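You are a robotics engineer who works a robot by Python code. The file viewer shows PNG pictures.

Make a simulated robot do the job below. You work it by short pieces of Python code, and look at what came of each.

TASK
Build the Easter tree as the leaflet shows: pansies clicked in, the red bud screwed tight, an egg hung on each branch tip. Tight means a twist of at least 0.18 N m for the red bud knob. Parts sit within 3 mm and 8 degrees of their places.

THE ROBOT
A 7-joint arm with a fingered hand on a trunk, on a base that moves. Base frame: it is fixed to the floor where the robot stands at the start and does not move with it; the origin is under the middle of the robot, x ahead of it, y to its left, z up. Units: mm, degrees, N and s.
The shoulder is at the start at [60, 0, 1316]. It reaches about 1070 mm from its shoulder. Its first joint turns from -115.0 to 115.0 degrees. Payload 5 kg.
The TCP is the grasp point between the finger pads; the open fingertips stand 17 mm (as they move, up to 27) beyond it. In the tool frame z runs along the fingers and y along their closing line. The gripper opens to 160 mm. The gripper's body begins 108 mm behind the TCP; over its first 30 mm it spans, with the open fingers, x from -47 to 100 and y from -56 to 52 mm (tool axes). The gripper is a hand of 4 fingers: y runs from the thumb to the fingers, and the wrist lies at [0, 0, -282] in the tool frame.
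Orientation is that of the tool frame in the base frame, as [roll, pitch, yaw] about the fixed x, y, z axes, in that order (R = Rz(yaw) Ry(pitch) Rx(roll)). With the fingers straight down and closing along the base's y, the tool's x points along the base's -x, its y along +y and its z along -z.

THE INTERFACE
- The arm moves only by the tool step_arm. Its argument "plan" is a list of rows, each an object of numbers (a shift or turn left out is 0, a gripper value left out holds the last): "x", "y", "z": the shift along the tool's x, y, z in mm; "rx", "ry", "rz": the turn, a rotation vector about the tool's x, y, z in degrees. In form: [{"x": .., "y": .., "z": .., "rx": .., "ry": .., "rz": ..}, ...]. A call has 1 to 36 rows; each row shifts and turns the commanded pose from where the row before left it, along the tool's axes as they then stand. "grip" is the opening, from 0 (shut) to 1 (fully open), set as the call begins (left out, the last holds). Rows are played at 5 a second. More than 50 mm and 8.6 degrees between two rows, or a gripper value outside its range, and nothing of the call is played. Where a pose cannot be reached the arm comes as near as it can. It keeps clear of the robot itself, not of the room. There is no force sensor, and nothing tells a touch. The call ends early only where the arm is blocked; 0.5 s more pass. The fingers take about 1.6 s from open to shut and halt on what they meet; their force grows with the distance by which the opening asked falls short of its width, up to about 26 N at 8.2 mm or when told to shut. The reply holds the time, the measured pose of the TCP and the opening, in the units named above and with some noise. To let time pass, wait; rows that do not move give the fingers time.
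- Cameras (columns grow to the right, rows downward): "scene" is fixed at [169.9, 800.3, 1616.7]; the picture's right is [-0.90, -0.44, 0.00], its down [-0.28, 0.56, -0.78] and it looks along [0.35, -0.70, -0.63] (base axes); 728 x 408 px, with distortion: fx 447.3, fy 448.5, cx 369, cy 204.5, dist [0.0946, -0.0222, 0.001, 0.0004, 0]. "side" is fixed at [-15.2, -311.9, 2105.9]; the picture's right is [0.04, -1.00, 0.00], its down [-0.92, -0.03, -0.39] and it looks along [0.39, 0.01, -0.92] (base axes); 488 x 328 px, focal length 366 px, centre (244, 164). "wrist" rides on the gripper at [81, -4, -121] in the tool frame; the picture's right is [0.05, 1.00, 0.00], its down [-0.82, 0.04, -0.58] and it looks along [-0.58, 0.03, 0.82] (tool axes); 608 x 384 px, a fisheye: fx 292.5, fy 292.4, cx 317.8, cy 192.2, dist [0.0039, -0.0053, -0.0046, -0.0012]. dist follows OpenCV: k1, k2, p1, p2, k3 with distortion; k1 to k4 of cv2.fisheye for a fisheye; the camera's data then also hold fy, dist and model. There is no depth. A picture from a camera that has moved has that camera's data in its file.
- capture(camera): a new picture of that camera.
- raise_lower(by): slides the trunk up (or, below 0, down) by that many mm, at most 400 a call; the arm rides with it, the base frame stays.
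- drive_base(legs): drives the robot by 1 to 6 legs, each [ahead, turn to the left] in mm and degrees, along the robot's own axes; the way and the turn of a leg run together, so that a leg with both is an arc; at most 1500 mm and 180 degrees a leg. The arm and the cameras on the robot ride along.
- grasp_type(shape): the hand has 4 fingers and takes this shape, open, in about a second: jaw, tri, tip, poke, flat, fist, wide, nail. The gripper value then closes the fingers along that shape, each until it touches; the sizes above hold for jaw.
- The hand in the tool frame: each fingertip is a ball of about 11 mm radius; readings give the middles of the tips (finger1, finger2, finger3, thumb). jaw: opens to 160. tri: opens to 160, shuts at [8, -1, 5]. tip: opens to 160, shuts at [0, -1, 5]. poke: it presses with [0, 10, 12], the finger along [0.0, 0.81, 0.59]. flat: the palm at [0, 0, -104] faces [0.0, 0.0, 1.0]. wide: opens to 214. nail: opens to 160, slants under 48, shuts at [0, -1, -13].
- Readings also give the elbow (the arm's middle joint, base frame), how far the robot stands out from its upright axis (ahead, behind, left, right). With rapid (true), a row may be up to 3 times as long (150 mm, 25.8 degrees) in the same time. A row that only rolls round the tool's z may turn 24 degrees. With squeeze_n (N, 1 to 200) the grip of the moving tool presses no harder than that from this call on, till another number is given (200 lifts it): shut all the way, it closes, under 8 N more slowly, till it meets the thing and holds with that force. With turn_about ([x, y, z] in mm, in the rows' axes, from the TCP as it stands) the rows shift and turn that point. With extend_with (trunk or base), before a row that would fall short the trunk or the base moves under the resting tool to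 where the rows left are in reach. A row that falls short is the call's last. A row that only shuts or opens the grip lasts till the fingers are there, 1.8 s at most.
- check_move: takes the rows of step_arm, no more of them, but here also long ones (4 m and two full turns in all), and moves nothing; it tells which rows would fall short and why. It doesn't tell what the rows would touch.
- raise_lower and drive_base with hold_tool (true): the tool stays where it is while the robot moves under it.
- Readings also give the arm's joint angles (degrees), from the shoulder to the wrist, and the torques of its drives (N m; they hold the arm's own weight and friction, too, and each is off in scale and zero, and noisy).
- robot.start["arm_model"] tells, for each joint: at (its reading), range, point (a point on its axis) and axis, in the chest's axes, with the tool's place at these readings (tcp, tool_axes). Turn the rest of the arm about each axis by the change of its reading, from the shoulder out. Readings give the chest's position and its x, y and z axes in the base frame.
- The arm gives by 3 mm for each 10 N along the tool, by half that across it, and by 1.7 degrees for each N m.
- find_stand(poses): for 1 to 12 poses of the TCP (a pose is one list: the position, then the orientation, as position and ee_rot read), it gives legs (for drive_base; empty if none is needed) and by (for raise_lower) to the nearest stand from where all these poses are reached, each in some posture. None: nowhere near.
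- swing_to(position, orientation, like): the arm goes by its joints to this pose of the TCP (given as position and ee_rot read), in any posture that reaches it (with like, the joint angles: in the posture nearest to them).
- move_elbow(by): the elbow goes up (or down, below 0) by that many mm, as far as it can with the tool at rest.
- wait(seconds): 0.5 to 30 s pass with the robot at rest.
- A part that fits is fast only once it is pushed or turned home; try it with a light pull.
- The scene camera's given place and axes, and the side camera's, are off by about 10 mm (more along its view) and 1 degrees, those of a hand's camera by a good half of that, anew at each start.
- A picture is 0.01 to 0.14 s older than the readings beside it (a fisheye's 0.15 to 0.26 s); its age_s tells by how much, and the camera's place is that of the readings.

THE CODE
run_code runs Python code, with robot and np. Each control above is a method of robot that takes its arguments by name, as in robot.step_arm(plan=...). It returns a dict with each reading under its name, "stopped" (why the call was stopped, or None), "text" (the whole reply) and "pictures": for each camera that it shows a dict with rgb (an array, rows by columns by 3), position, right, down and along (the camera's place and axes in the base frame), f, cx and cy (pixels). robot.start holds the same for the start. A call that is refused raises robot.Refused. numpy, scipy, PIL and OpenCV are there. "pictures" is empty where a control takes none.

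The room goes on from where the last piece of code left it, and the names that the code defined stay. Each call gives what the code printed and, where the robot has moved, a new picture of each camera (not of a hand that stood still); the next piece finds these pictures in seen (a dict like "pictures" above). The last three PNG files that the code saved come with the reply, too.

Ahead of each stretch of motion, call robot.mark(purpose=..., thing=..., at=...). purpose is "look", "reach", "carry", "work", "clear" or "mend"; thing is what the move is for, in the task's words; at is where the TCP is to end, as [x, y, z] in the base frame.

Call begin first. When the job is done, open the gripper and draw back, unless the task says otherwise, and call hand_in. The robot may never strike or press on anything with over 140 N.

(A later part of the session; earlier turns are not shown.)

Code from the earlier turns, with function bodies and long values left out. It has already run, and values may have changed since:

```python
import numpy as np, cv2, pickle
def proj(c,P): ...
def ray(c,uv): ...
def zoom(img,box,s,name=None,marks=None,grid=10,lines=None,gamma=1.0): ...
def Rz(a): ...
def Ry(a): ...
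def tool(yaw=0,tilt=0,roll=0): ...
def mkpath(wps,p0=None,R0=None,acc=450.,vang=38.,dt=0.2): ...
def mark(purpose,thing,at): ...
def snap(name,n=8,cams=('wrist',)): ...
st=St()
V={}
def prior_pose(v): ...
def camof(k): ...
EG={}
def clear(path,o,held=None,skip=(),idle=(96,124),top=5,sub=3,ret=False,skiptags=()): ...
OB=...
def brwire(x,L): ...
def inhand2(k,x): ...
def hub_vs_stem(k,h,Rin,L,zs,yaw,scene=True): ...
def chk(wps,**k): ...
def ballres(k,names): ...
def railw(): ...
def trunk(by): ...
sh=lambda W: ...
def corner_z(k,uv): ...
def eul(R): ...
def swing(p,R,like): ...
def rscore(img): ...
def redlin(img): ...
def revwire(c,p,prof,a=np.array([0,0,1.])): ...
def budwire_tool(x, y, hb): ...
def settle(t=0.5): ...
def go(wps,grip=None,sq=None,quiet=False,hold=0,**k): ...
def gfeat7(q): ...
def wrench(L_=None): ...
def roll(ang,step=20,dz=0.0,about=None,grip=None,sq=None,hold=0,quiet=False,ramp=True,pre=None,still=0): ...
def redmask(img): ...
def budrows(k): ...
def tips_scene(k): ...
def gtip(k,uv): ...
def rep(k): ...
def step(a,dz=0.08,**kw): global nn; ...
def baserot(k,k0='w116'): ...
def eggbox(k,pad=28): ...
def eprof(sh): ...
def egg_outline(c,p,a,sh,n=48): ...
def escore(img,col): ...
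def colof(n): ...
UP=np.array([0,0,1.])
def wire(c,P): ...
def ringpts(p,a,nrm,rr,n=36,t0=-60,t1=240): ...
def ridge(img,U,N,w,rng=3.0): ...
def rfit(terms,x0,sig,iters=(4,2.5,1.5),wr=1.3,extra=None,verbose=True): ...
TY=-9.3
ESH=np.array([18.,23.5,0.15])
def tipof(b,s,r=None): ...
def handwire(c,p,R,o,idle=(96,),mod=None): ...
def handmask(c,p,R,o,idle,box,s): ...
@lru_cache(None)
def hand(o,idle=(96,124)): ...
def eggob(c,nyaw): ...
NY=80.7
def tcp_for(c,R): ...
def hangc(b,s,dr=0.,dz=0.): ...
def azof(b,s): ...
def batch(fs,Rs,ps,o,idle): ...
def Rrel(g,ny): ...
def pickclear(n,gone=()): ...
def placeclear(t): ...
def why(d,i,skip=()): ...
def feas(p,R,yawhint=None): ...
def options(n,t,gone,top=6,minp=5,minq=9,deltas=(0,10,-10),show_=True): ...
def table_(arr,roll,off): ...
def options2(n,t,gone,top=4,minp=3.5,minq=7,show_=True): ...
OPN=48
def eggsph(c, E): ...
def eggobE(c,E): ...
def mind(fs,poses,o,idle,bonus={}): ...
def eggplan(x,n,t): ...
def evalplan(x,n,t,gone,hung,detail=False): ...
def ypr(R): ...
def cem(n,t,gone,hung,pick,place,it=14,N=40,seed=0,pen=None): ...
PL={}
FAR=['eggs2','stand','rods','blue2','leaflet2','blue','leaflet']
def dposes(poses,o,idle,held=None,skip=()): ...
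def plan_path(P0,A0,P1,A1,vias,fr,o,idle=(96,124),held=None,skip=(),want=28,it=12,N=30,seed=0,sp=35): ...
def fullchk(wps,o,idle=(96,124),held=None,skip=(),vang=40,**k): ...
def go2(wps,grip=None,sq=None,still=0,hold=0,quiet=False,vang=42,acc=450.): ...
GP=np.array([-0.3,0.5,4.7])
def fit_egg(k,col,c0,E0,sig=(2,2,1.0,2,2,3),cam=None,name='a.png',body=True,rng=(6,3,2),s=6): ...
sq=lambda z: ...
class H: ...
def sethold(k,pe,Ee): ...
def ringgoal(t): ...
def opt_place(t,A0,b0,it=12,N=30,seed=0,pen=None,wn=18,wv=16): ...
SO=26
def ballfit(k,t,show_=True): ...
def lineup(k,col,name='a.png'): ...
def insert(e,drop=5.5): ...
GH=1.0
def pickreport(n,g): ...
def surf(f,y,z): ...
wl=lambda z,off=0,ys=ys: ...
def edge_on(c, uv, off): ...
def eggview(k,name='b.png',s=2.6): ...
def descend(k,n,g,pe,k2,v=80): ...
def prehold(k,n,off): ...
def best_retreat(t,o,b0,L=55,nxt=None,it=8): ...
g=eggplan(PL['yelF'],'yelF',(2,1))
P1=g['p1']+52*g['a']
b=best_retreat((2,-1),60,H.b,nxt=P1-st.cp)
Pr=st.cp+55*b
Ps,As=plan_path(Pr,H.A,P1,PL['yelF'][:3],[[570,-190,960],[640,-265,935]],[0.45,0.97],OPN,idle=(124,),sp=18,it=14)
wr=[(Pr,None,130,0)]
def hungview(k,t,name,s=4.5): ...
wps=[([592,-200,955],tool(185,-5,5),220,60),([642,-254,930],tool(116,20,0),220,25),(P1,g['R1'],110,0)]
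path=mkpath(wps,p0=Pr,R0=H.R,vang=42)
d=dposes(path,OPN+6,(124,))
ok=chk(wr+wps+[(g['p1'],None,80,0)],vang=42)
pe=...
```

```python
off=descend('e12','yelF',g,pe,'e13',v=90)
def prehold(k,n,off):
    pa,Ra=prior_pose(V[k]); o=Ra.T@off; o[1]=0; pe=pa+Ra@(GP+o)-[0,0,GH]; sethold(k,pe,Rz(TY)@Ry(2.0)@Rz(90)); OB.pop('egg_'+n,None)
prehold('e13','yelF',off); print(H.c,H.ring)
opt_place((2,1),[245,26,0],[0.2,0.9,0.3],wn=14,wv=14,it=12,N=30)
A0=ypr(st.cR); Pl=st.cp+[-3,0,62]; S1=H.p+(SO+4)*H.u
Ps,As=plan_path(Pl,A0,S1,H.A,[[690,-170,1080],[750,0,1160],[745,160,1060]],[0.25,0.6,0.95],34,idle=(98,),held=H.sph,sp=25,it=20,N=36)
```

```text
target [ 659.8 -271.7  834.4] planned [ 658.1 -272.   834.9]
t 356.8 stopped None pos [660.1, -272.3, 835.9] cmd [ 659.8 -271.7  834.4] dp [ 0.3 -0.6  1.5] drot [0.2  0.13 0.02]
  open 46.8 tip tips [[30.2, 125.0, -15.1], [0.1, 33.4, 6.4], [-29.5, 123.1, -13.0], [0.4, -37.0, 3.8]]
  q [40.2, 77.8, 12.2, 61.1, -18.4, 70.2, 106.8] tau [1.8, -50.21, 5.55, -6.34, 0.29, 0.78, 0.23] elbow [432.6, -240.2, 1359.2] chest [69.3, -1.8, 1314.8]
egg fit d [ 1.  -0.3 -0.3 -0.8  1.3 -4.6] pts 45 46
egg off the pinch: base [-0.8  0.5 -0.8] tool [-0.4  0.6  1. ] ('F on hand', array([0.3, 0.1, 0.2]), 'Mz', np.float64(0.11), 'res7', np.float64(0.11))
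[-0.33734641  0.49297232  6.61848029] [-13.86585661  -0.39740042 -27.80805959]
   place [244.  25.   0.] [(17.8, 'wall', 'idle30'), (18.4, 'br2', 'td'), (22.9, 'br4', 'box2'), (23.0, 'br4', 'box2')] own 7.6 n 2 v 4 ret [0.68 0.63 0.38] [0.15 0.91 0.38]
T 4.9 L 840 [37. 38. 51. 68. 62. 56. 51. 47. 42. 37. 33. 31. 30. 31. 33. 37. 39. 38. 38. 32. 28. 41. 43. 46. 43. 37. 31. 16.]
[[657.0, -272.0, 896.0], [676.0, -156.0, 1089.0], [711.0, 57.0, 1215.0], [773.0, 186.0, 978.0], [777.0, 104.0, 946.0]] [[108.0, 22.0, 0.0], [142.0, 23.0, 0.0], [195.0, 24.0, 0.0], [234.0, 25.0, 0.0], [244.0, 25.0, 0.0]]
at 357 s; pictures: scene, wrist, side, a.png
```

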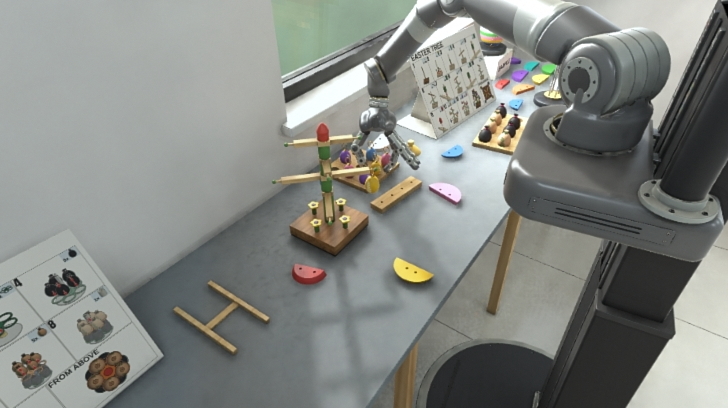

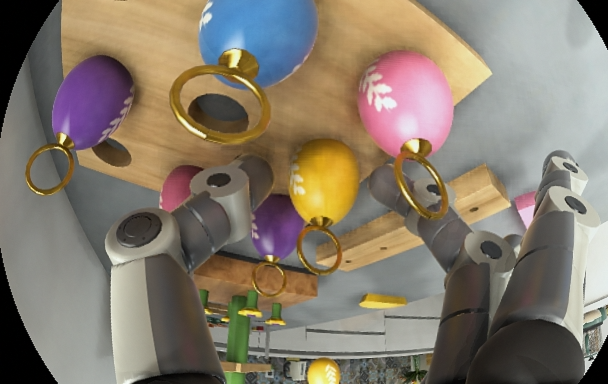

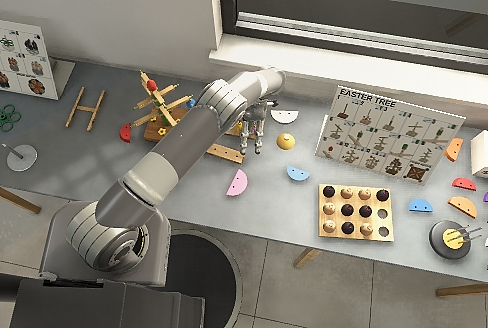

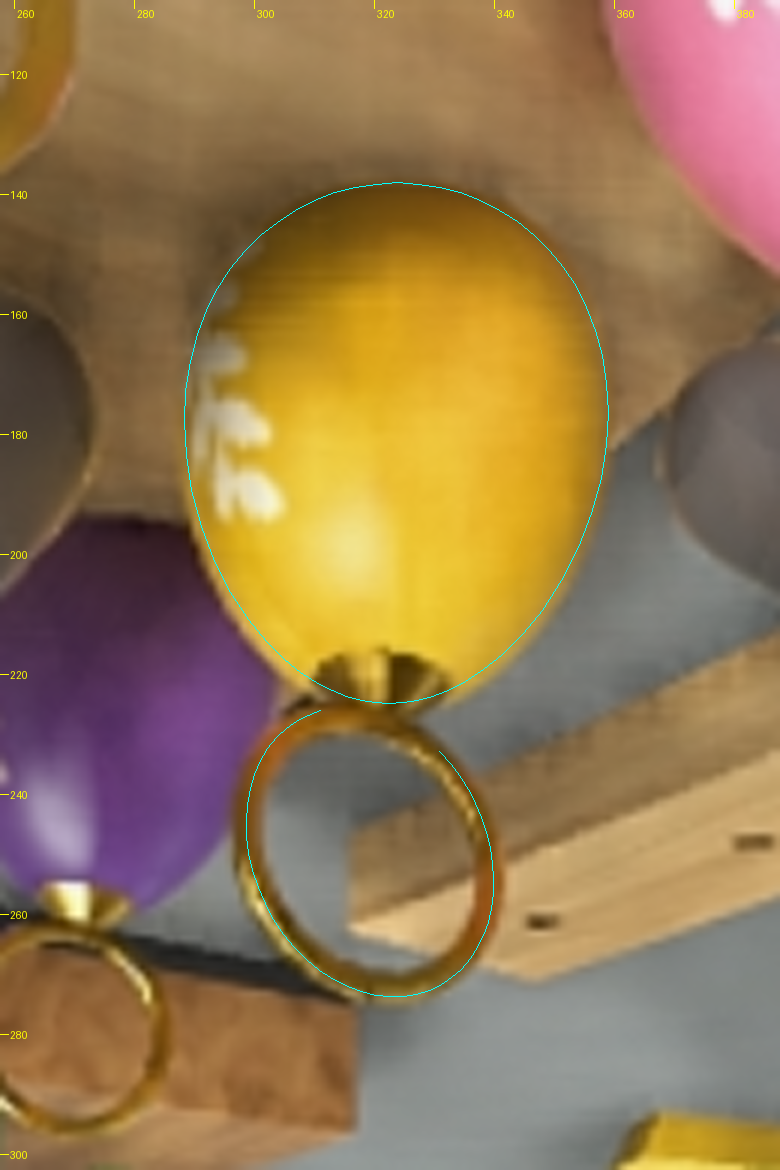

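```python
for vias in ([(Ps[1],As[1]),(Ps[2],As[2]),(Ps[3],As[3])],[([675,-160,1080],(140,14,0)),([725,50,1195],(195,10,0)),([772,178,985],(236,23,0))],[([690,-165,1075],(140,12,0)),([745,50,1175],(195,6,0)),([770,170,985],(236,22,0))]):
    wps=[(st.cp+[0,0,14],st.cR,50,6),(Pl,st.cR,150,22)]+[(vias[i][0],tool(*vias[i][1]),220,bl) for i,bl in ((0,70),(1,80),(2,45))]+[(S1,H.R,130,3),(H.p+SO*H.u,H.R,60,0)]
    path=fullchk(wps,34,idle=(98,),held=H.sph,vang=42,skip=('tray','table')); print(dposes(path,34,(98,),H.sph).round(0))
    print('wall',[round(float(OB['wall']((p-282*R[:,2])[None])[0])) for p,R in path[8::2]])
```

```text
clear [(10.0, 'br2', 'held', np.float64(1.0)), (16.3, 'rack', 'idle-30', np.float64(0.0)), (16.8, 'egg_pinkF', 'idleP30', np.float64(0.0)), (21.6, 'egg_pinkL', 'tm', np.float64(0.0)), (22.2, 'egg_purpF', 'held', np.float64(0.0))]
24 rows ok
[-10.  -2.  15.  35.  36.  57.  63.  54.  46.  39.  34.  31.  30.  32.  35.  37.  38.  28.  41.  44.  43.  34.  23.  14.  10.]
wall [98, 86, 82, 87, 90, 93, 100, 104, 108]
clear [(10.0, 'br2', 'held', np.float64(1.0)), (16.3, 'rack', 'idle-30', np.float64(0.0)), (16.8, 'egg_pinkF', 'idleP30', np.float64(0.0)), (21.6, 'egg_pinkL', 'tm', np.float64(0.0)), (22.2, 'egg_purpF', 'held', np.float64(0.0))]
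24 rows ok
[-10.  -3.  14.  35.  36.  54.  80.  75.  69.  64.  60.  42.  30.  33.  42.  52.  37.  22.  37.  48.  42.  34.  20.  13.  10.]
wall [133, 129, 128, 130, 122, 111, 107, 106, 108]
clear [(10.0, 'br2', 'held', np.float64(1.0)), (16.3, 'rack', 'idle-30', np.float64(0.0)), (16.8, 'egg_pinkF', 'idleP30', np.float64(0.0)), (19.0, 'br4', 'held', np.float64(0.72)), (21.6, 'egg_pinkL', 'tm', np.float64(0.0))]
23 rows ok
[-10.  -2.  15.  35.  36.  57.  72.  64.  56.  51.  47.  46.  41.  43.  46.  36.  20.  27.  44.  41.  35.  19.  13.  10.]
wall [126, 125, 126, 127, 118, 110, 108, 106]
at 357 s; pictures: scene, wrist, side
```

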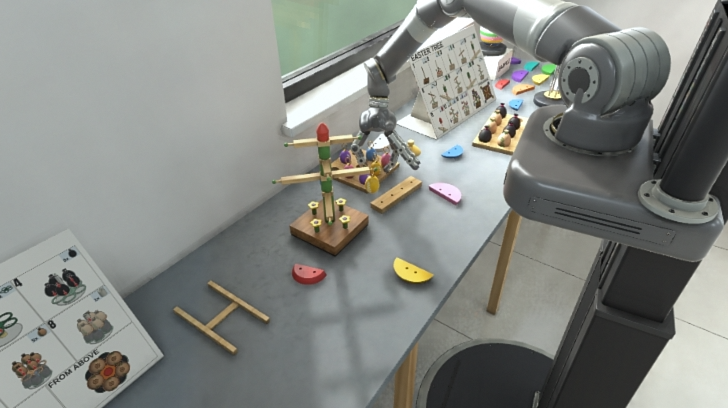

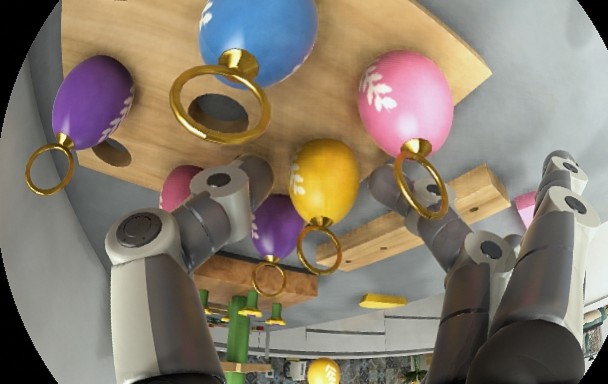

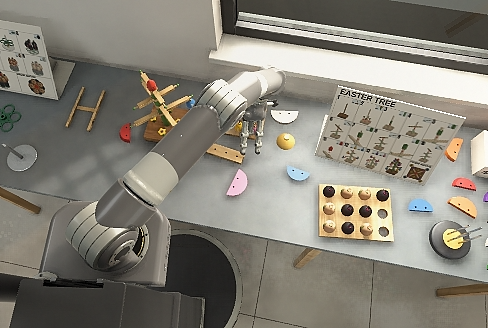

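```python
vias=[([685,-165,1080],(140,12,0)),([745,75,1205],(197,8,0)),([772,178,985],(236,23,0))]
wps=[(st.cp+[0,0,14],st.cR,50,6),(Pl,st.cR,150,22)]+[(vias[i][0],tool(*vias[i][1]),220,bl) for i,bl in ((0,70),(1,80),(2,45))]+[(S1,H.R,110,3),(H.p+SO*H.u,H.R,60,0)]
path=fullchk(wps,34,idle=(98,),held=H.sph,vang=42,skip=('tray','table')); d=dposes(path,34,(98,),H.sph); print(d.round(0))
if d[4:-3].min()>26 and chk(wps+[(H.p,None,50,0)],vang=42)=='ok':
    mark('carry','yellow egg',H.p)
    go2(wps,grip=0,sq=8,still=4,hold=2)
    snap('e14',6,('wrist','scene')); e=lineup('e14','yel')
```

```text
clear [(10.0, 'br2', 'held', np.float64(1.0)), (16.3, 'rack', 'idle-30', np.float64(0.0)), (16.8, 'egg_pinkF', 'idleP30', np.float64(0.0)), (21.6, 'egg_pinkL', 'tm', np.float64(0.0)), (22.2, 'egg_purpF', 'held', np.float64(0.0))]
24 rows ok
[-10.  -2.  15.  35.  37.  57.  75.  68.  61.  55.  51.  45.  42.  47.  48.  49.  50.  41.  49.  44.  39.  33.  19.  13.  10.]
t 363.8 stopped None pos [774.8, 102.3, 947.7] cmd [773.4 101.7 946.3] dp [1.4 0.6 1.4] drot [ 0.31  0.04 -0.06]
  open 30.0 tip tips [[29.1, 94.7, 5.3], [0.0, 25.8, 5.9], [-30.1, 95.0, 5.6], [0.2, -27.1, 4.0]]
  q [-6.8, 74.2, 22.0, 52.8, -67.9, 92.5, 31.8] tau [1.42, -51.9, 5.74, -8.12, -0.4, 0.57, 0.12] elbow [503.5, 61.1, 1385.5] chest [70.3, -0.3, 1317.0]
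egg fit d [ 0.1 -0.6 -0.8  2.4 -2.6 -5.3] pts 40 47
ball: px off [-2.5  8.3] shift [-2.  -1.7  3.6] size fit [-1.5 -0.6  3.9]
ring from ball: out 15.6 side -0.9 up -3.6 n 6
at 364 s; pictures: scene, wrist, side, a.png
```

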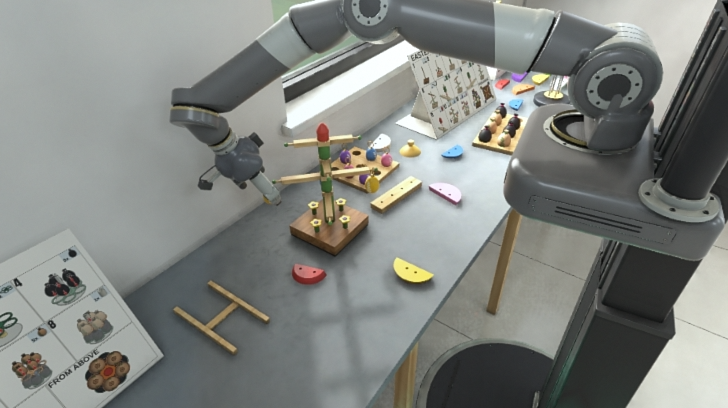

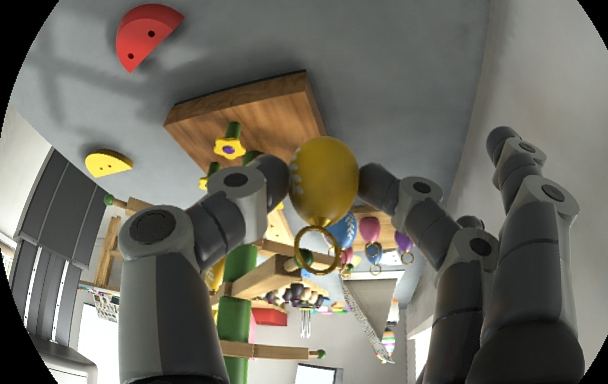

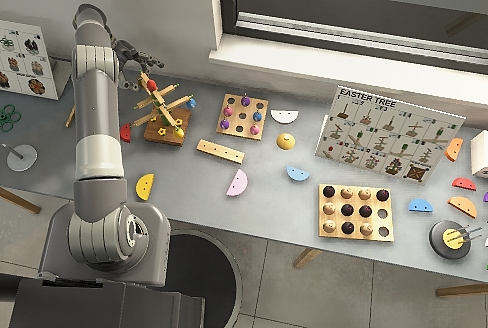

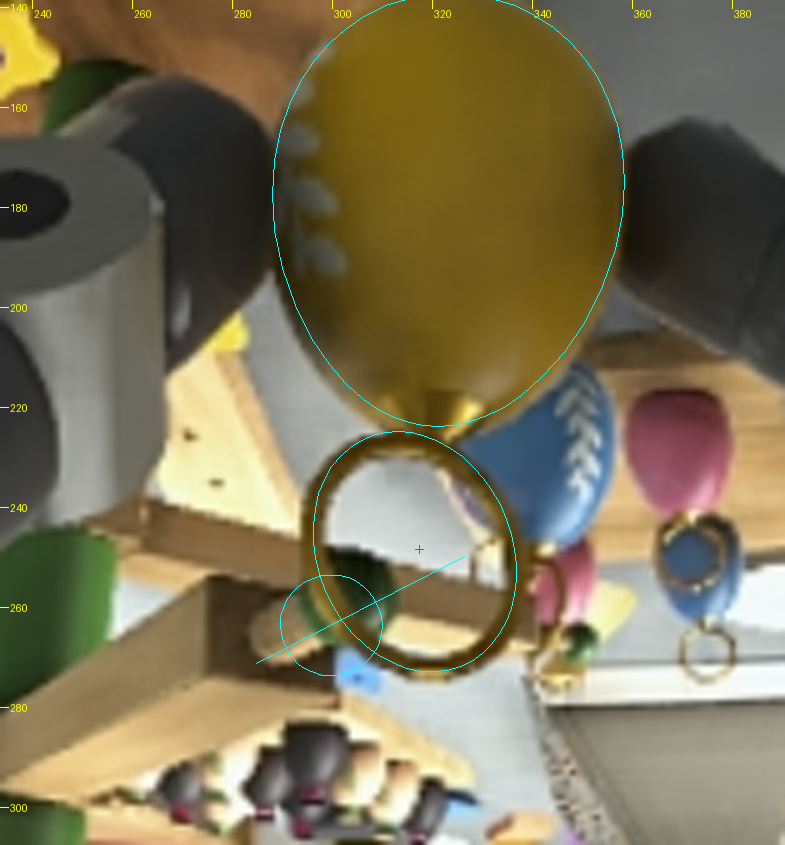

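```python
_ballfit=ballfit; BUV={}
def ballfit(k,t,show_=True):
    if k not in BUV: return _ballfit(k,t,show_)
    c=camof(k); B=tipof(*t); u0=proj(c,B)[0]; u=np.array(BUV[k],float); d=ray(c,u); W=np.diag([1/1.5**2,1/1.5**2,1/1.0**2]); lam=(d@W@(B-c['position']))/(d@W@d); Bm=c['position']+lam*d
    print('ball: px off',(u-u0).round(1),'shift',(Bm-B).round(1)); return Bm,wire(c,egg_outline(c,Bm,UP,[5.,5.,0.],36)[0])
BUV['e14']=(303,257.6); e=lineup('e14','yel'); Bm,wb=ballfit('e14',H.t)
zoom(V['e14']['rgb'],(275,220,345,285),13,'b.png',grid=5,gamma=0.6,lines=[wb])
```

```text
egg fit d [-0.1 -0.3 -0.2  0.6 -0.3 -0.2] pts 40 46
ball: px off [0.6 2.2] shift [ 0.  -0.7  0.9]
ring from ball: out 12.8 side -0.8 up -1.1 n 6
ball: px off [0.6 2.2] shift [ 0.  -0.7  0.9]
at 364 s; pictures: a.png, b.png
```

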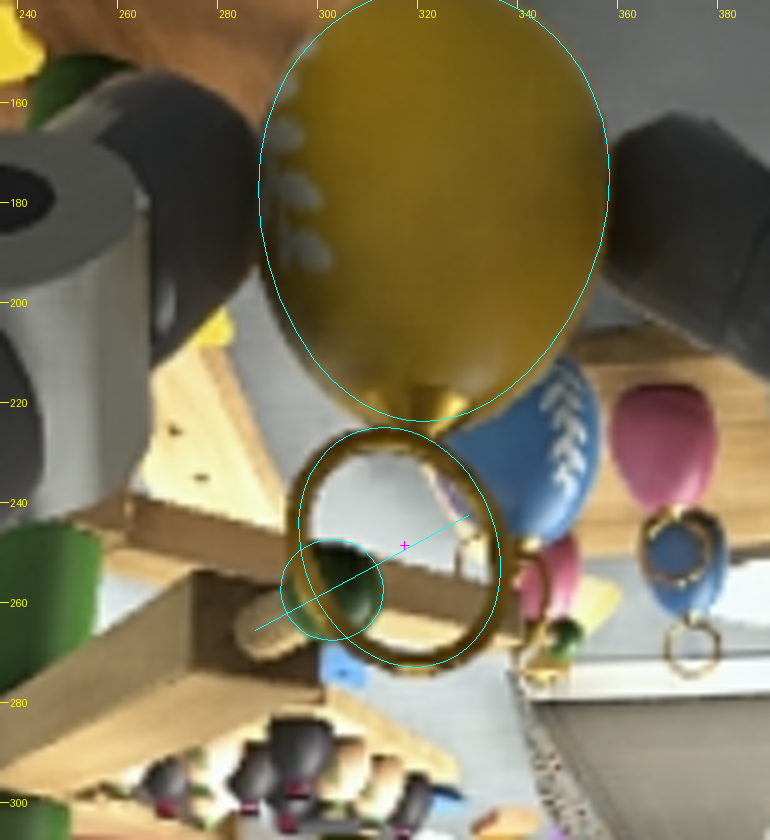

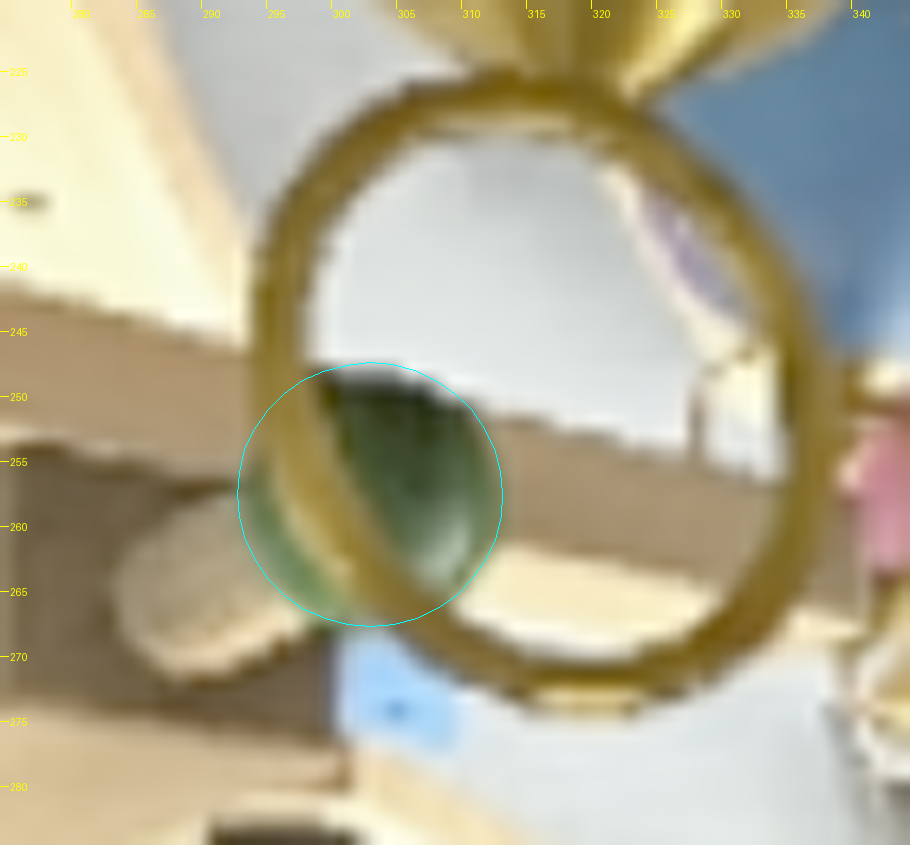

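```python
v=np.cross(UP,H.u); insert(13.8*H.u-0.7*v-1.2*UP,drop=5)
snap('e15',6,('wrist','scene')); print(wrench())
zoom(V['e15']['rgb'],(270,205,365,295),9,'b.png',grid=10,gamma=0.7)
```

```text
t 365.1 stopped None pos [753.3, 86.6, 944.3] cmd [752.9  86.8 942.5] dp [ 0.4 -0.2  1.8] drot [ 0.27 -0.04 -0.11]
  open 30.0 tip tips [[29.1, 94.7, 5.3], [0.0, 25.8, 5.9], [-30.1, 95.0, 5.6], [0.2, -27.1, 4.0]]
  q [-4.3, 70.7, 22.5, 61.4, -67.2, 87.5, 36.3] tau [1.62, -49.55, 6.6, -7.55, -0.33, 0.55, 0.12] elbow [502.6, 44.7, 1412.3] chest [70.0, -0.5, 1317.0]
('F on hand', array([-0.1,  0.1,  0.4]), 'Mz', np.float64(0.0), 'res7', np.float64(0.0))
at 365 s; pictures: scene, wrist, side, b.png
```

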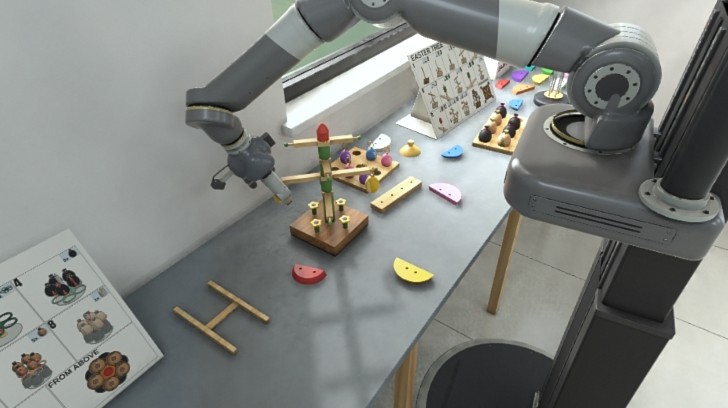

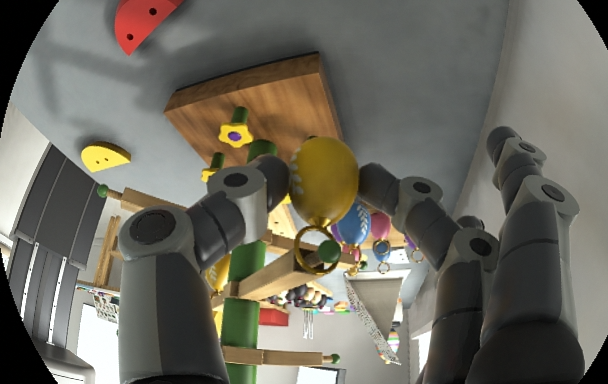

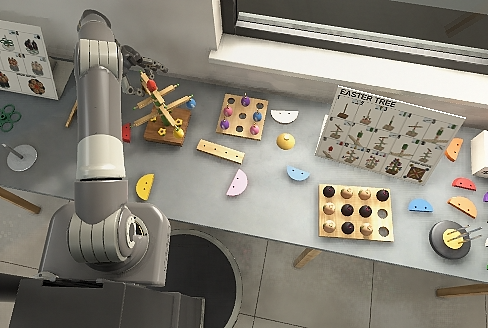

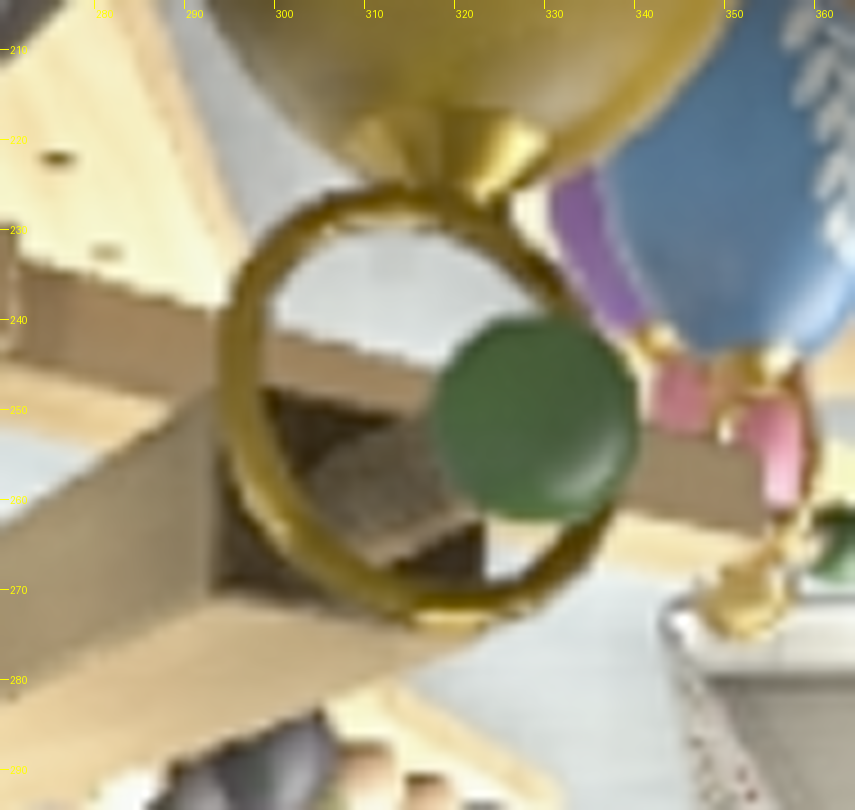

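```python
OB['hung2+1']=eggob(hangc(2,1),azof(2,1))
PL['blueR']=cem('blueR',(1,1),['blueL','yelB','yelF'],[(1,-1),(2,-1),(2,1)],(213,16,1),(256,23,4),it=14)
g=eggplan(PL['blueR'],'blueR',(1,1)); pickreport('blueR',g); P1=g['p1']+52*g['a']
b=best_retreat((2,1),52,H.b,nxt=[0,0.3,1]); Pr=st.cp+55*b
Ps,As=plan_path(Pr,H.A,P1,PL['blueR'][:3],[[765,150,1090],[720,20,1200],[690,-320,960]],[0.1,0.4,0.95],OPN+4,idle=(124,),sp=22,it=18,N=36)
wr=[(Pr,None,130,0)]
wps=[(Ps[1],tool(*As[1]),220,50),(Ps[2],tool(*As[2]),220,80),(Ps[3],tool(*As[3]),220,30),(P1,g['R1'],110,0)]
path=mkpath(wps,p0=Pr,R0=H.R,vang=42); print(dposes(path,OPN+4,(124,)).round(0),chk(wr+wps+[(g['p1'],None,80,0)],vang=42)); clear(path,OPN+4,idle=(124,))
print('wall',[round(float(OB['wall']((p-282*R[:,2])[None])[0])) for p,R in path[::2]])
```

```text
blueR (1, 1) cost 2.47 pick [212.  18.   0.] appr [-0.25 -0.12] place [255.  25.   2.] dev [4. 7. 1.] ret [ 0.84 -0.33  0.43]
   pick [(9.3, 'own', 'ftip'), (10.2, 'tray', 'ttip'), (10.2, 'tray', 'ttip')]
   place [(14.2, 'hung2+1', 'idle-30'), (17.2, 'br1', 'fd'), (18.8, 'pans', 'ftip')] own 5.2 n 7 v 8
   q [ 12.  85. -29.  49.  -1.  71.   9.] [-40.  59. -19. 100. -18.  46.  36.]
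clear [(4.2, 'tray', 'ttip', np.float64(1.0)), (5.3, 'egg_blueR', 'ftip', np.float64(1.0)), (12.1, 'egg_pinkF', 'ttip', np.float64(0.14)), (12.2, 'sill', 'cam', np.float64(1.0)), (14.5, 'wall', 'idle30', np.float64(1.0)), (17.9, 'table', 'ttip', np.float64(1.0)), (20.1, 'white', 'fd', np.float64(1.0)), (40.4, 'egg_purpB', 'cam', np.float64(1.0))]
clear [(4.2, 'tray', 'ttip', np.float64(0.0)), (11.1, 'sill', 'cam', np.float64(0.14)), (12.0, 'table', 'idle30', np.float64(0.0)), (14.5, 'wall', 'idle30', np.float64(0.0)), (15.1, 'white', 'idle30', np.float64(0.0)), (15.2, 'egg_pinkF', 'ttip', np.float64(0.0))]
retreat [0.14 0.83 0.55] [ 8.3  9.  12.1 18.6 30.7] [(17.8, 'wall', 'idle30'), (20.2, 'br2', 'ftip'), (24.1, 'br4', 'box2')]
T 3.5 L 755 [22. 30. 38. 41. 34. 29. 34. 32. 30. 29. 29. 29. 30. 30. 31. 32. 33. 33. 34. 35. 36. 32. 30. 28. 27. 22.]
[[760.0, 132.0, 973.0], [740.0, 153.0, 1063.0], [732.0, -15.0, 1179.0], [687.0, -312.0, 970.0], [695.0, -344.0, 887.0]] [[244.0, 25.0, 0.0], [244.0, 25.0, 0.0], [228.0, 21.0, 0.0], [212.0, 18.0, 0.0], [212.0, 18.0, 0.0]]
[18. 20. 26. 35. 39. 29. 33. 30. 26. 29. 30. 31. 33. 34. 35. 36. 29. 28. 26. 28. 18. 13.] ok
clear [(12.9, 'egg_pinkF', 'ttip', np.float64(1.0)), (17.8, 'wall', 'idle30', np.float64(0.0)), (22.1, 'br2', 'ftip', np.float64(0.05)), (22.3, 'egg_blueR', 'ttip', np.float64(1.0)), (24.4, 'bud', 'ttip', np.float64(0.37))]
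wall [126, 134, 142, 125, 110, 103, 100, 97, 94, 88, 82]
at 365 s; pictures: scene, wrist, side
```

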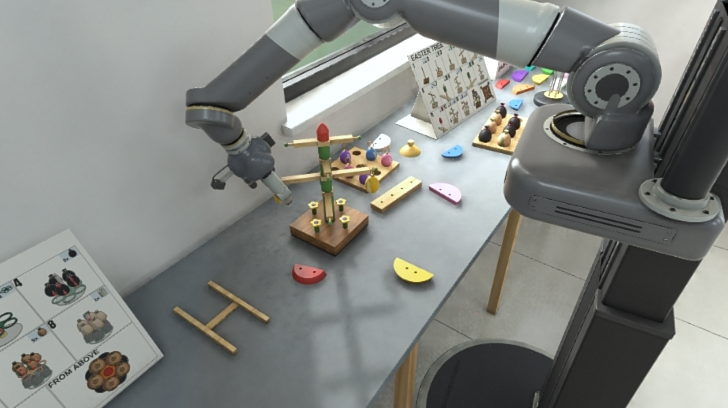

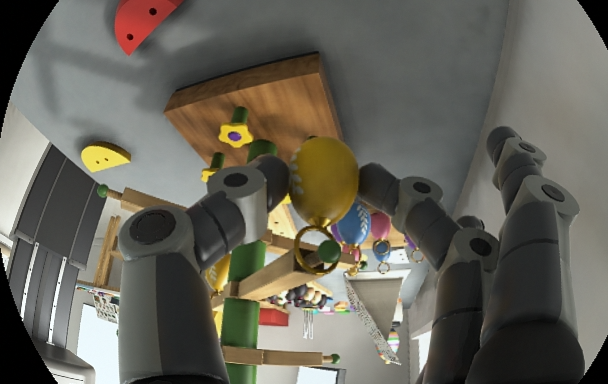

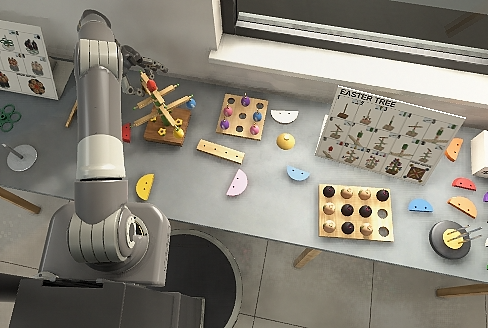

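```python
wps=[([742,158,1070],tool(243,22,0),220,50),([722,-10,1200],tool(226,15,0),220,80),([688,-322,965],tool(212,17,0),220,30),(P1,g['R1'],110,0)]
path=mkpath(wps,p0=Pr,R0=H.R,vang=42); d=dposes(path,OPN+4,(124,)); ok=chk(wr+wps+[(g['p1'],None,80,0)],vang=42); print(d.round(0),ok)
if ok=='ok' and d[3:-3].min()>26:
    mark('clear','yellow egg',Pr)
    go2(wr,grip=52/160,still=3,hold=1)
    snap('e16',1,('wrist','scene')); hungview('e16',(2,1),'c.png')
    mark('reach','blue egg',g['p1'])
    go2(wps,grip=OPN/160,hold=2)
    snap('e17',6); pe,Ee=fit_egg('e17','blue',EG['blueR'],Rz(NY)); eggview('e17'); print(wrench())
```

```text
[18. 20. 25. 34. 39. 35. 39. 39. 39. 39. 39. 38. 38. 38. 37. 37. 30. 27. 25. 28. 18. 13.] ok
at 365 s; pictures: scene, wrist, side
```

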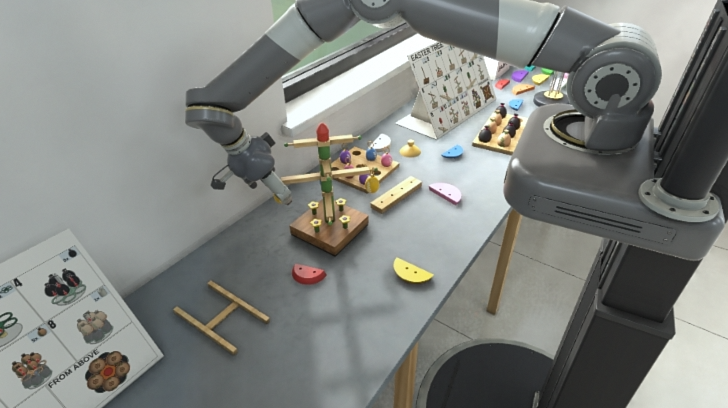

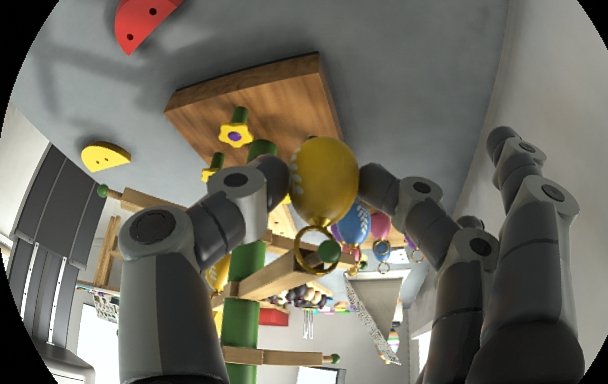

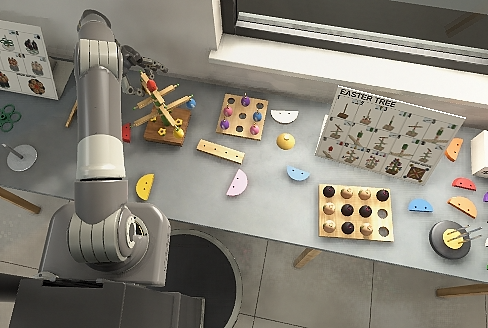

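```python
mark('clear','yellow egg',Pr)
go2(wr,grip=52/160,still=3,hold=1)
snap('e16',1,('wrist','scene')); hungview('e16',(2,1),'c.png')
mark('reach','blue egg',g['p1'])
go2(wps,grip=OPN/160,hold=2)
snap('e17',6); pe,Ee=fit_egg('e17','blue',EG['blueR'],Rz(NY)); eggview('e17'); print(wrench())
```

```text
t 368.0 stopped None pos [759.7, 132.1, 972.5] cmd [760.4 132.3 972.5] dp [-0.7 -0.2 -0. ] drot [ 0.31  0.04 -0.16]
  open 49.5 tip tips [[29.8, 124.2, -14.3], [0.6, 35.6, 7.1], [-30.0, 125.9, -14.6], [0.2, -37.2, 6.1]]
  q [-9.0, 70.8, 21.8, 55.5, -66.7, 94.0, 33.2] tau [1.55, -50.51, 5.98, -7.96, -0.37, 0.44, 0.11] elbow [499.2, 74.6, 1411.6] chest [70.3, -0.2, 1317.0]
t 372.7 stopped None pos [693.7, -343.3, 887.2] cmd [ 694.9 -344.1  887.1] dp [-1.2  0.8  0.1] drot [ 0.16 -0.21 -0.24]
  open 46.5 tip tips [[29.8, 124.2, -14.3], [0.2, 35.3, 6.8], [-30.1, 124.3, -15.6], [-0.2, -37.1, 3.7]]
  q [33.4, 74.6, 16.3, 57.9, -55.7, 73.8, 30.2] tau [2.08, -51.79, 5.31, -7.58, -0.31, 0.21, 0.18] elbow [456.0, -199.7, 1377.9] chest [70.2, 0.2, 1314.8]
egg fit d [ 0.9 -0.2 -0.5  0.1  3.9  3.3] pts 44 39
('F on hand', array([-0.2,  0.6,  0.4]), 'Mz', np.float64(0.07), 'res7', np.float64(0.06))
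at 373 s; pictures: scene, wrist, side, c.png, a.png, b.png
```

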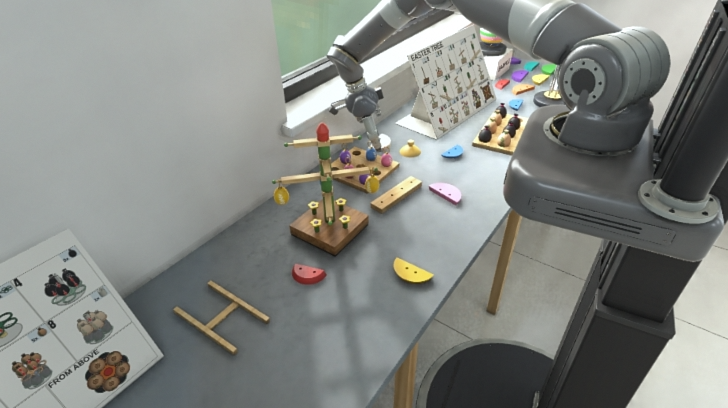

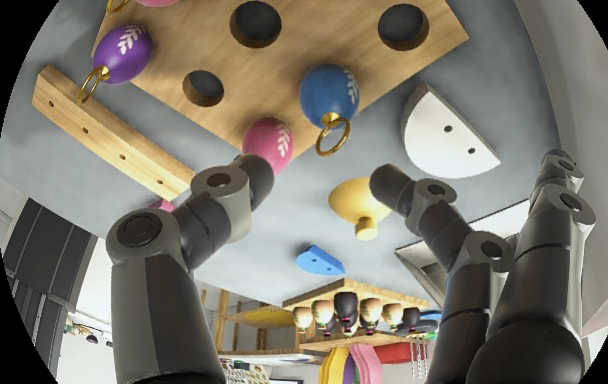

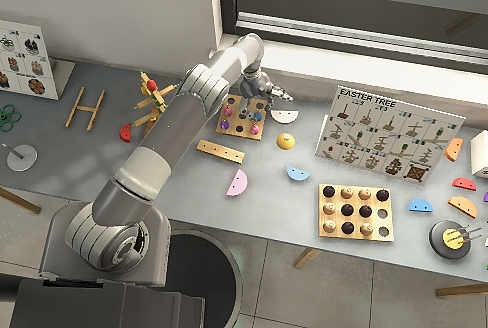

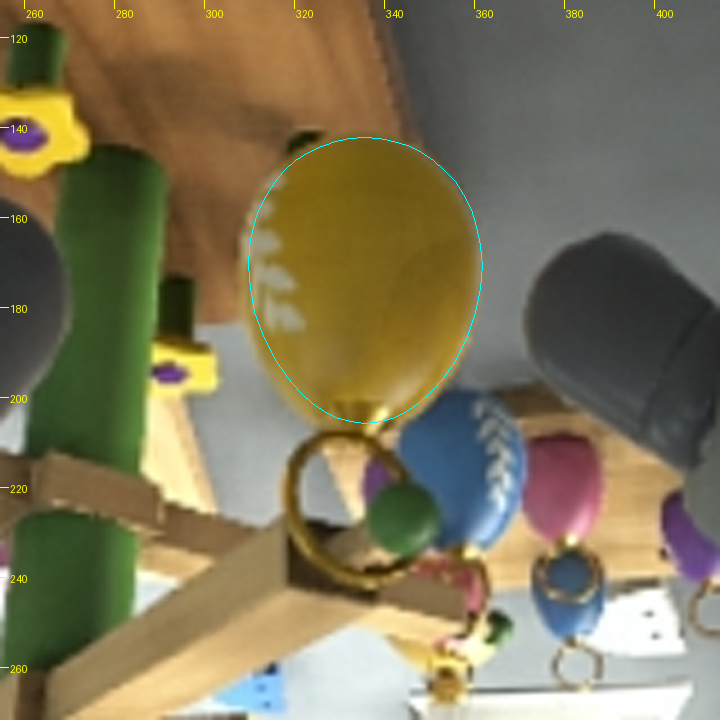

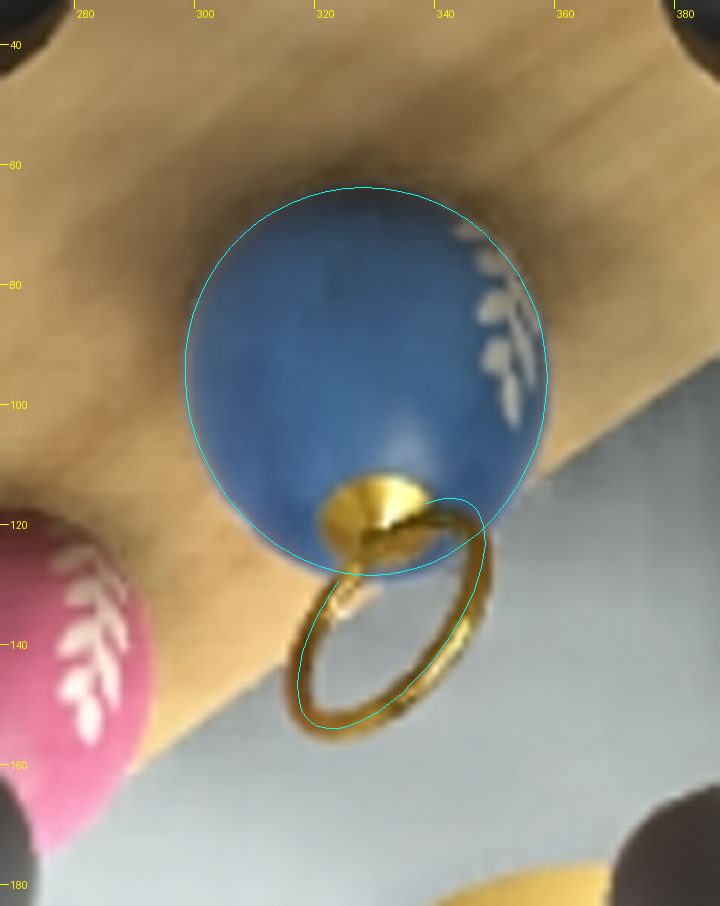

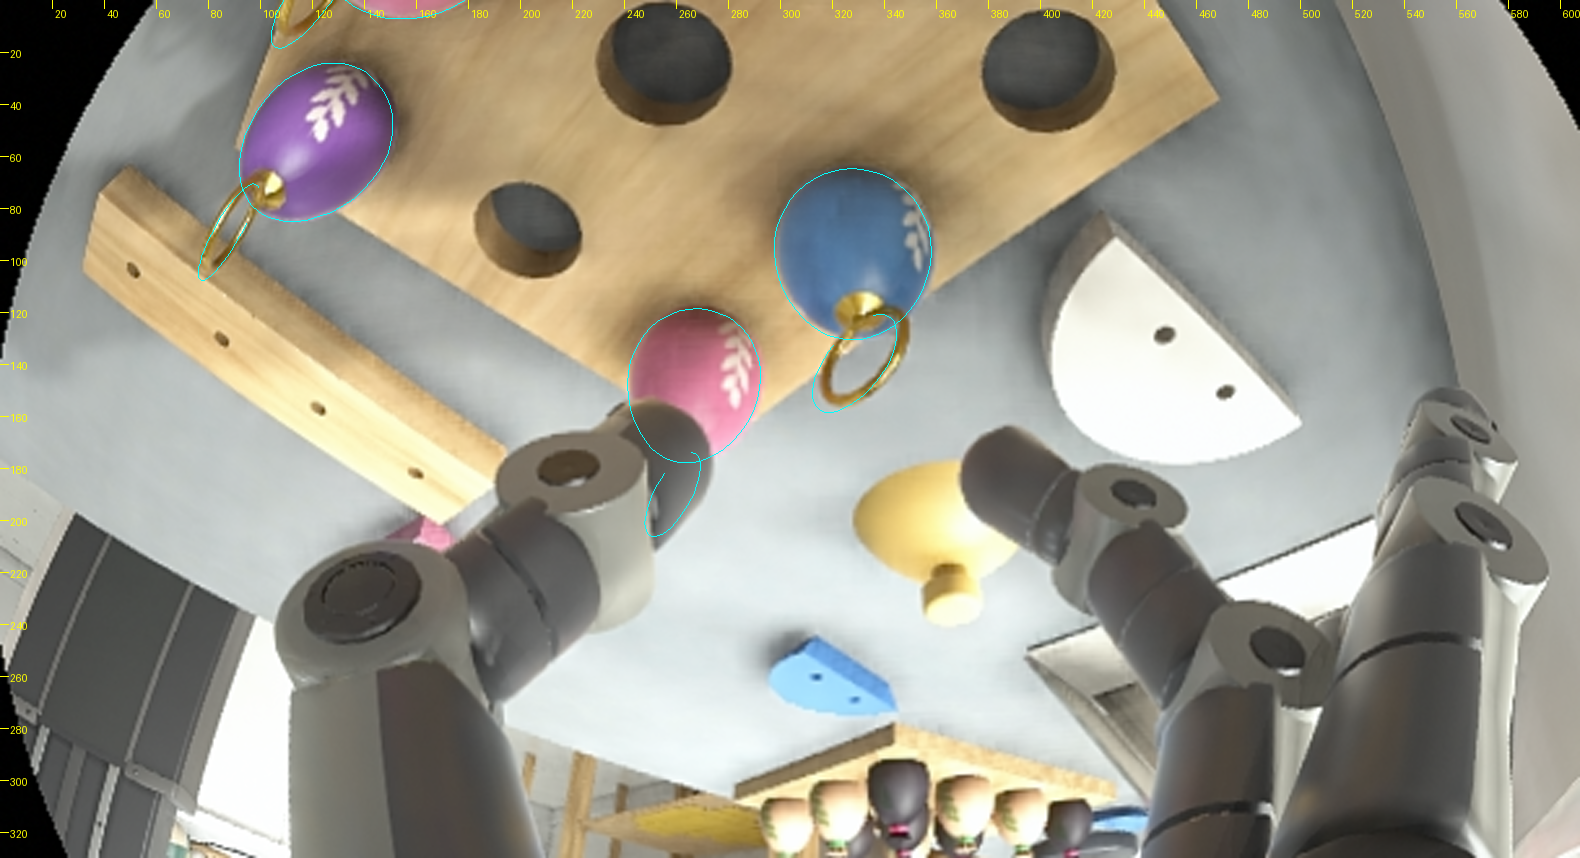

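```python
def descend(k,n,g,pe,k2,v=80):
    pa,Ra=prior_pose(V[k]); c=camof(k); d=pe-c['position']; pe2=c['position']+d*(EG[n][2]-c['position'][2])/d[2]; pe2=0.5*(pe2+np.r_[pe[:2],EG[n][2]])
    tgt=st.cp+(tcp_for(pe2,g['R1'])-pa); tgt[2]=g['p1'][2]+0.5*(st.cp[2]-pa[2])-0.3; print('target',tgt.round(1),'planned',g['p1'].round(1))
    go2([(tgt,g['R1'],v,0)],hold=2)
    snap(k2,4); pe,Ee=fit_egg(k2,colof(n),EG[n],Rz(TY)@Ry(3.0)@Rz(90),sig=(2,2,0.4,1.5,2,1.5)); pa,Ra=prior_pose(V[k2]); H.Ee=Ee
    off=pe+[0,0,GH]-(pa+Ra@GP); print('egg off the pinch: base',off.round(1),'tool',(Ra.T@off).round(1),wrench()); return off
def prehold(k,n,off):
    pa,Ra=prior_pose(V[k]); o=Ra.T@off; o[1]=0; pe=pa+Ra@(GP+o)-[0,0,GH]; sethold(k,pe,H.Ee); OB.pop('egg_'+n,None)
off=descend('e17','blueR',g,pe,'e18',v=90)
prehold('e18','blueR',off); print(H.c,H.ring)
opt_place((1,1),[255,25,2],g['b'],wn=14,wv=14,it=12,N=30)
A0=ypr(st.cR); Pl=st.cp+[-8,0,62]; S1=H.p+(SO+10)*H.u
Ps,As=plan_path(Pl,A0,S1,H.A,[[600,-270,950],[440,-60,960],[510,160,910]],[0.0,0.2,0.8],34,idle=(98,),held=H.sph,sp=25,it=16,N=32)
Ps2,As2=plan_path(Pl,A0,S1,H.A,[[620,-220,1060],[520,0,1130],[540,170,960]],[0.1,0.5,0.9],34,idle=(98,),held=H.sph,sp=25,it=16,N=32)
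```

```text
target [ 709.6 -337.4  834.5] planned [ 707.7 -337.8  835.1]
t 374.1 stopped None pos [709.7, -336.4, 835.1] cmd [ 709.6 -337.4  834.5] dp [0.1 1.  0.6] drot [ 0.25 -0.16 -0.27]
  open 46.5 tip tips [[29.8, 124.2, -14.3], [0.2, 35.3, 6.8], [-30.1, 124.3, -15.6], [-0.2, -37.1, 3.7]]
  q [30.8, 83.0, 15.3, 48.2, -55.2, 74.6, 29.1] tau [1.72, -52.62, 5.2, -7.74, -0.34, 0.22, 0.11] elbow [470.4, -187.9, 1324.6] chest [70.0, 0.3, 1314.8]
egg fit d [ 0.8 -0.7 -0.1 -0.5  0.6  2.2] pts 33 39
egg off the pinch: base [-0.7 -1.4 -0.4] tool [-1.2  0.9  0.8] ('F on hand', array([-0.3,  0.2, -0.1]), 'Mz', np.float64(-0.02), 'res7', np.float64(-0.01))
[-1.1536041   0.50009759  6.4836297 ] [-10.36580838   1.66884407 -29.33213951]
   place [254.  24.   2.] [(15.7, 'hung2+1', 'idle-30'), (15.9, 'br1', 'fd'), (17.5, 'br3', 'palm'), (18.5, 'br3', 'palm')] own 5.9 n 7 v 10 ret [ 0.75 -0.39  0.53] [-0.09  0.84  0.53]
T 5.0 L 1060 [ 25.  33.  52.  73.  88. 108. 120. 114. 104.  78.  55.  37.  32.  36.  48.  68.  92.  94.  73.  60.  55.  59.  73.  65.  44.  30.  36.  36.  42.
  60.  52.  50.  50.  47.  34.  27.  23.]
[[702.0, -337.0, 897.0], [640.0, -298.0, 1018.0], [370.0, -72.0, 990.0], [495.0, 286.0, 878.0], [578.0, 139.0, 898.0]] [[212.0, 18.0, 0.0], [218.0, 19.0, 0.0], [218.0, 19.0, 0.0], [254.0, 24.0, 2.0], [254.0, 24.0, 2.0]]
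T 4.5 L 970 [ 25.  35.  56.  74.  89. 104. 103.  90.  79.  64.  52.  50.  53.  64.  50.  39.  41.  55.  77.  86.  85.  73.  49.  37.  42.  29.  37.  44.  50.
  50.  37.  30.  19.]
[[702.0, -337.0, 897.0], [614.0, -193.0, 1072.0], [399.0, 33.0, 1114.0], [537.0, 235.0, 943.0], [578.0, 139.0, 898.0]] [[212.0, 18.0, 0.0], [222.0, 19.0, 1.0], [235.0, 21.0, 1.0], [254.0, 24.0, 2.0], [254.0, 24.0, 2.0]]
at 374 s; pictures: scene, wrist, side, a.png
```

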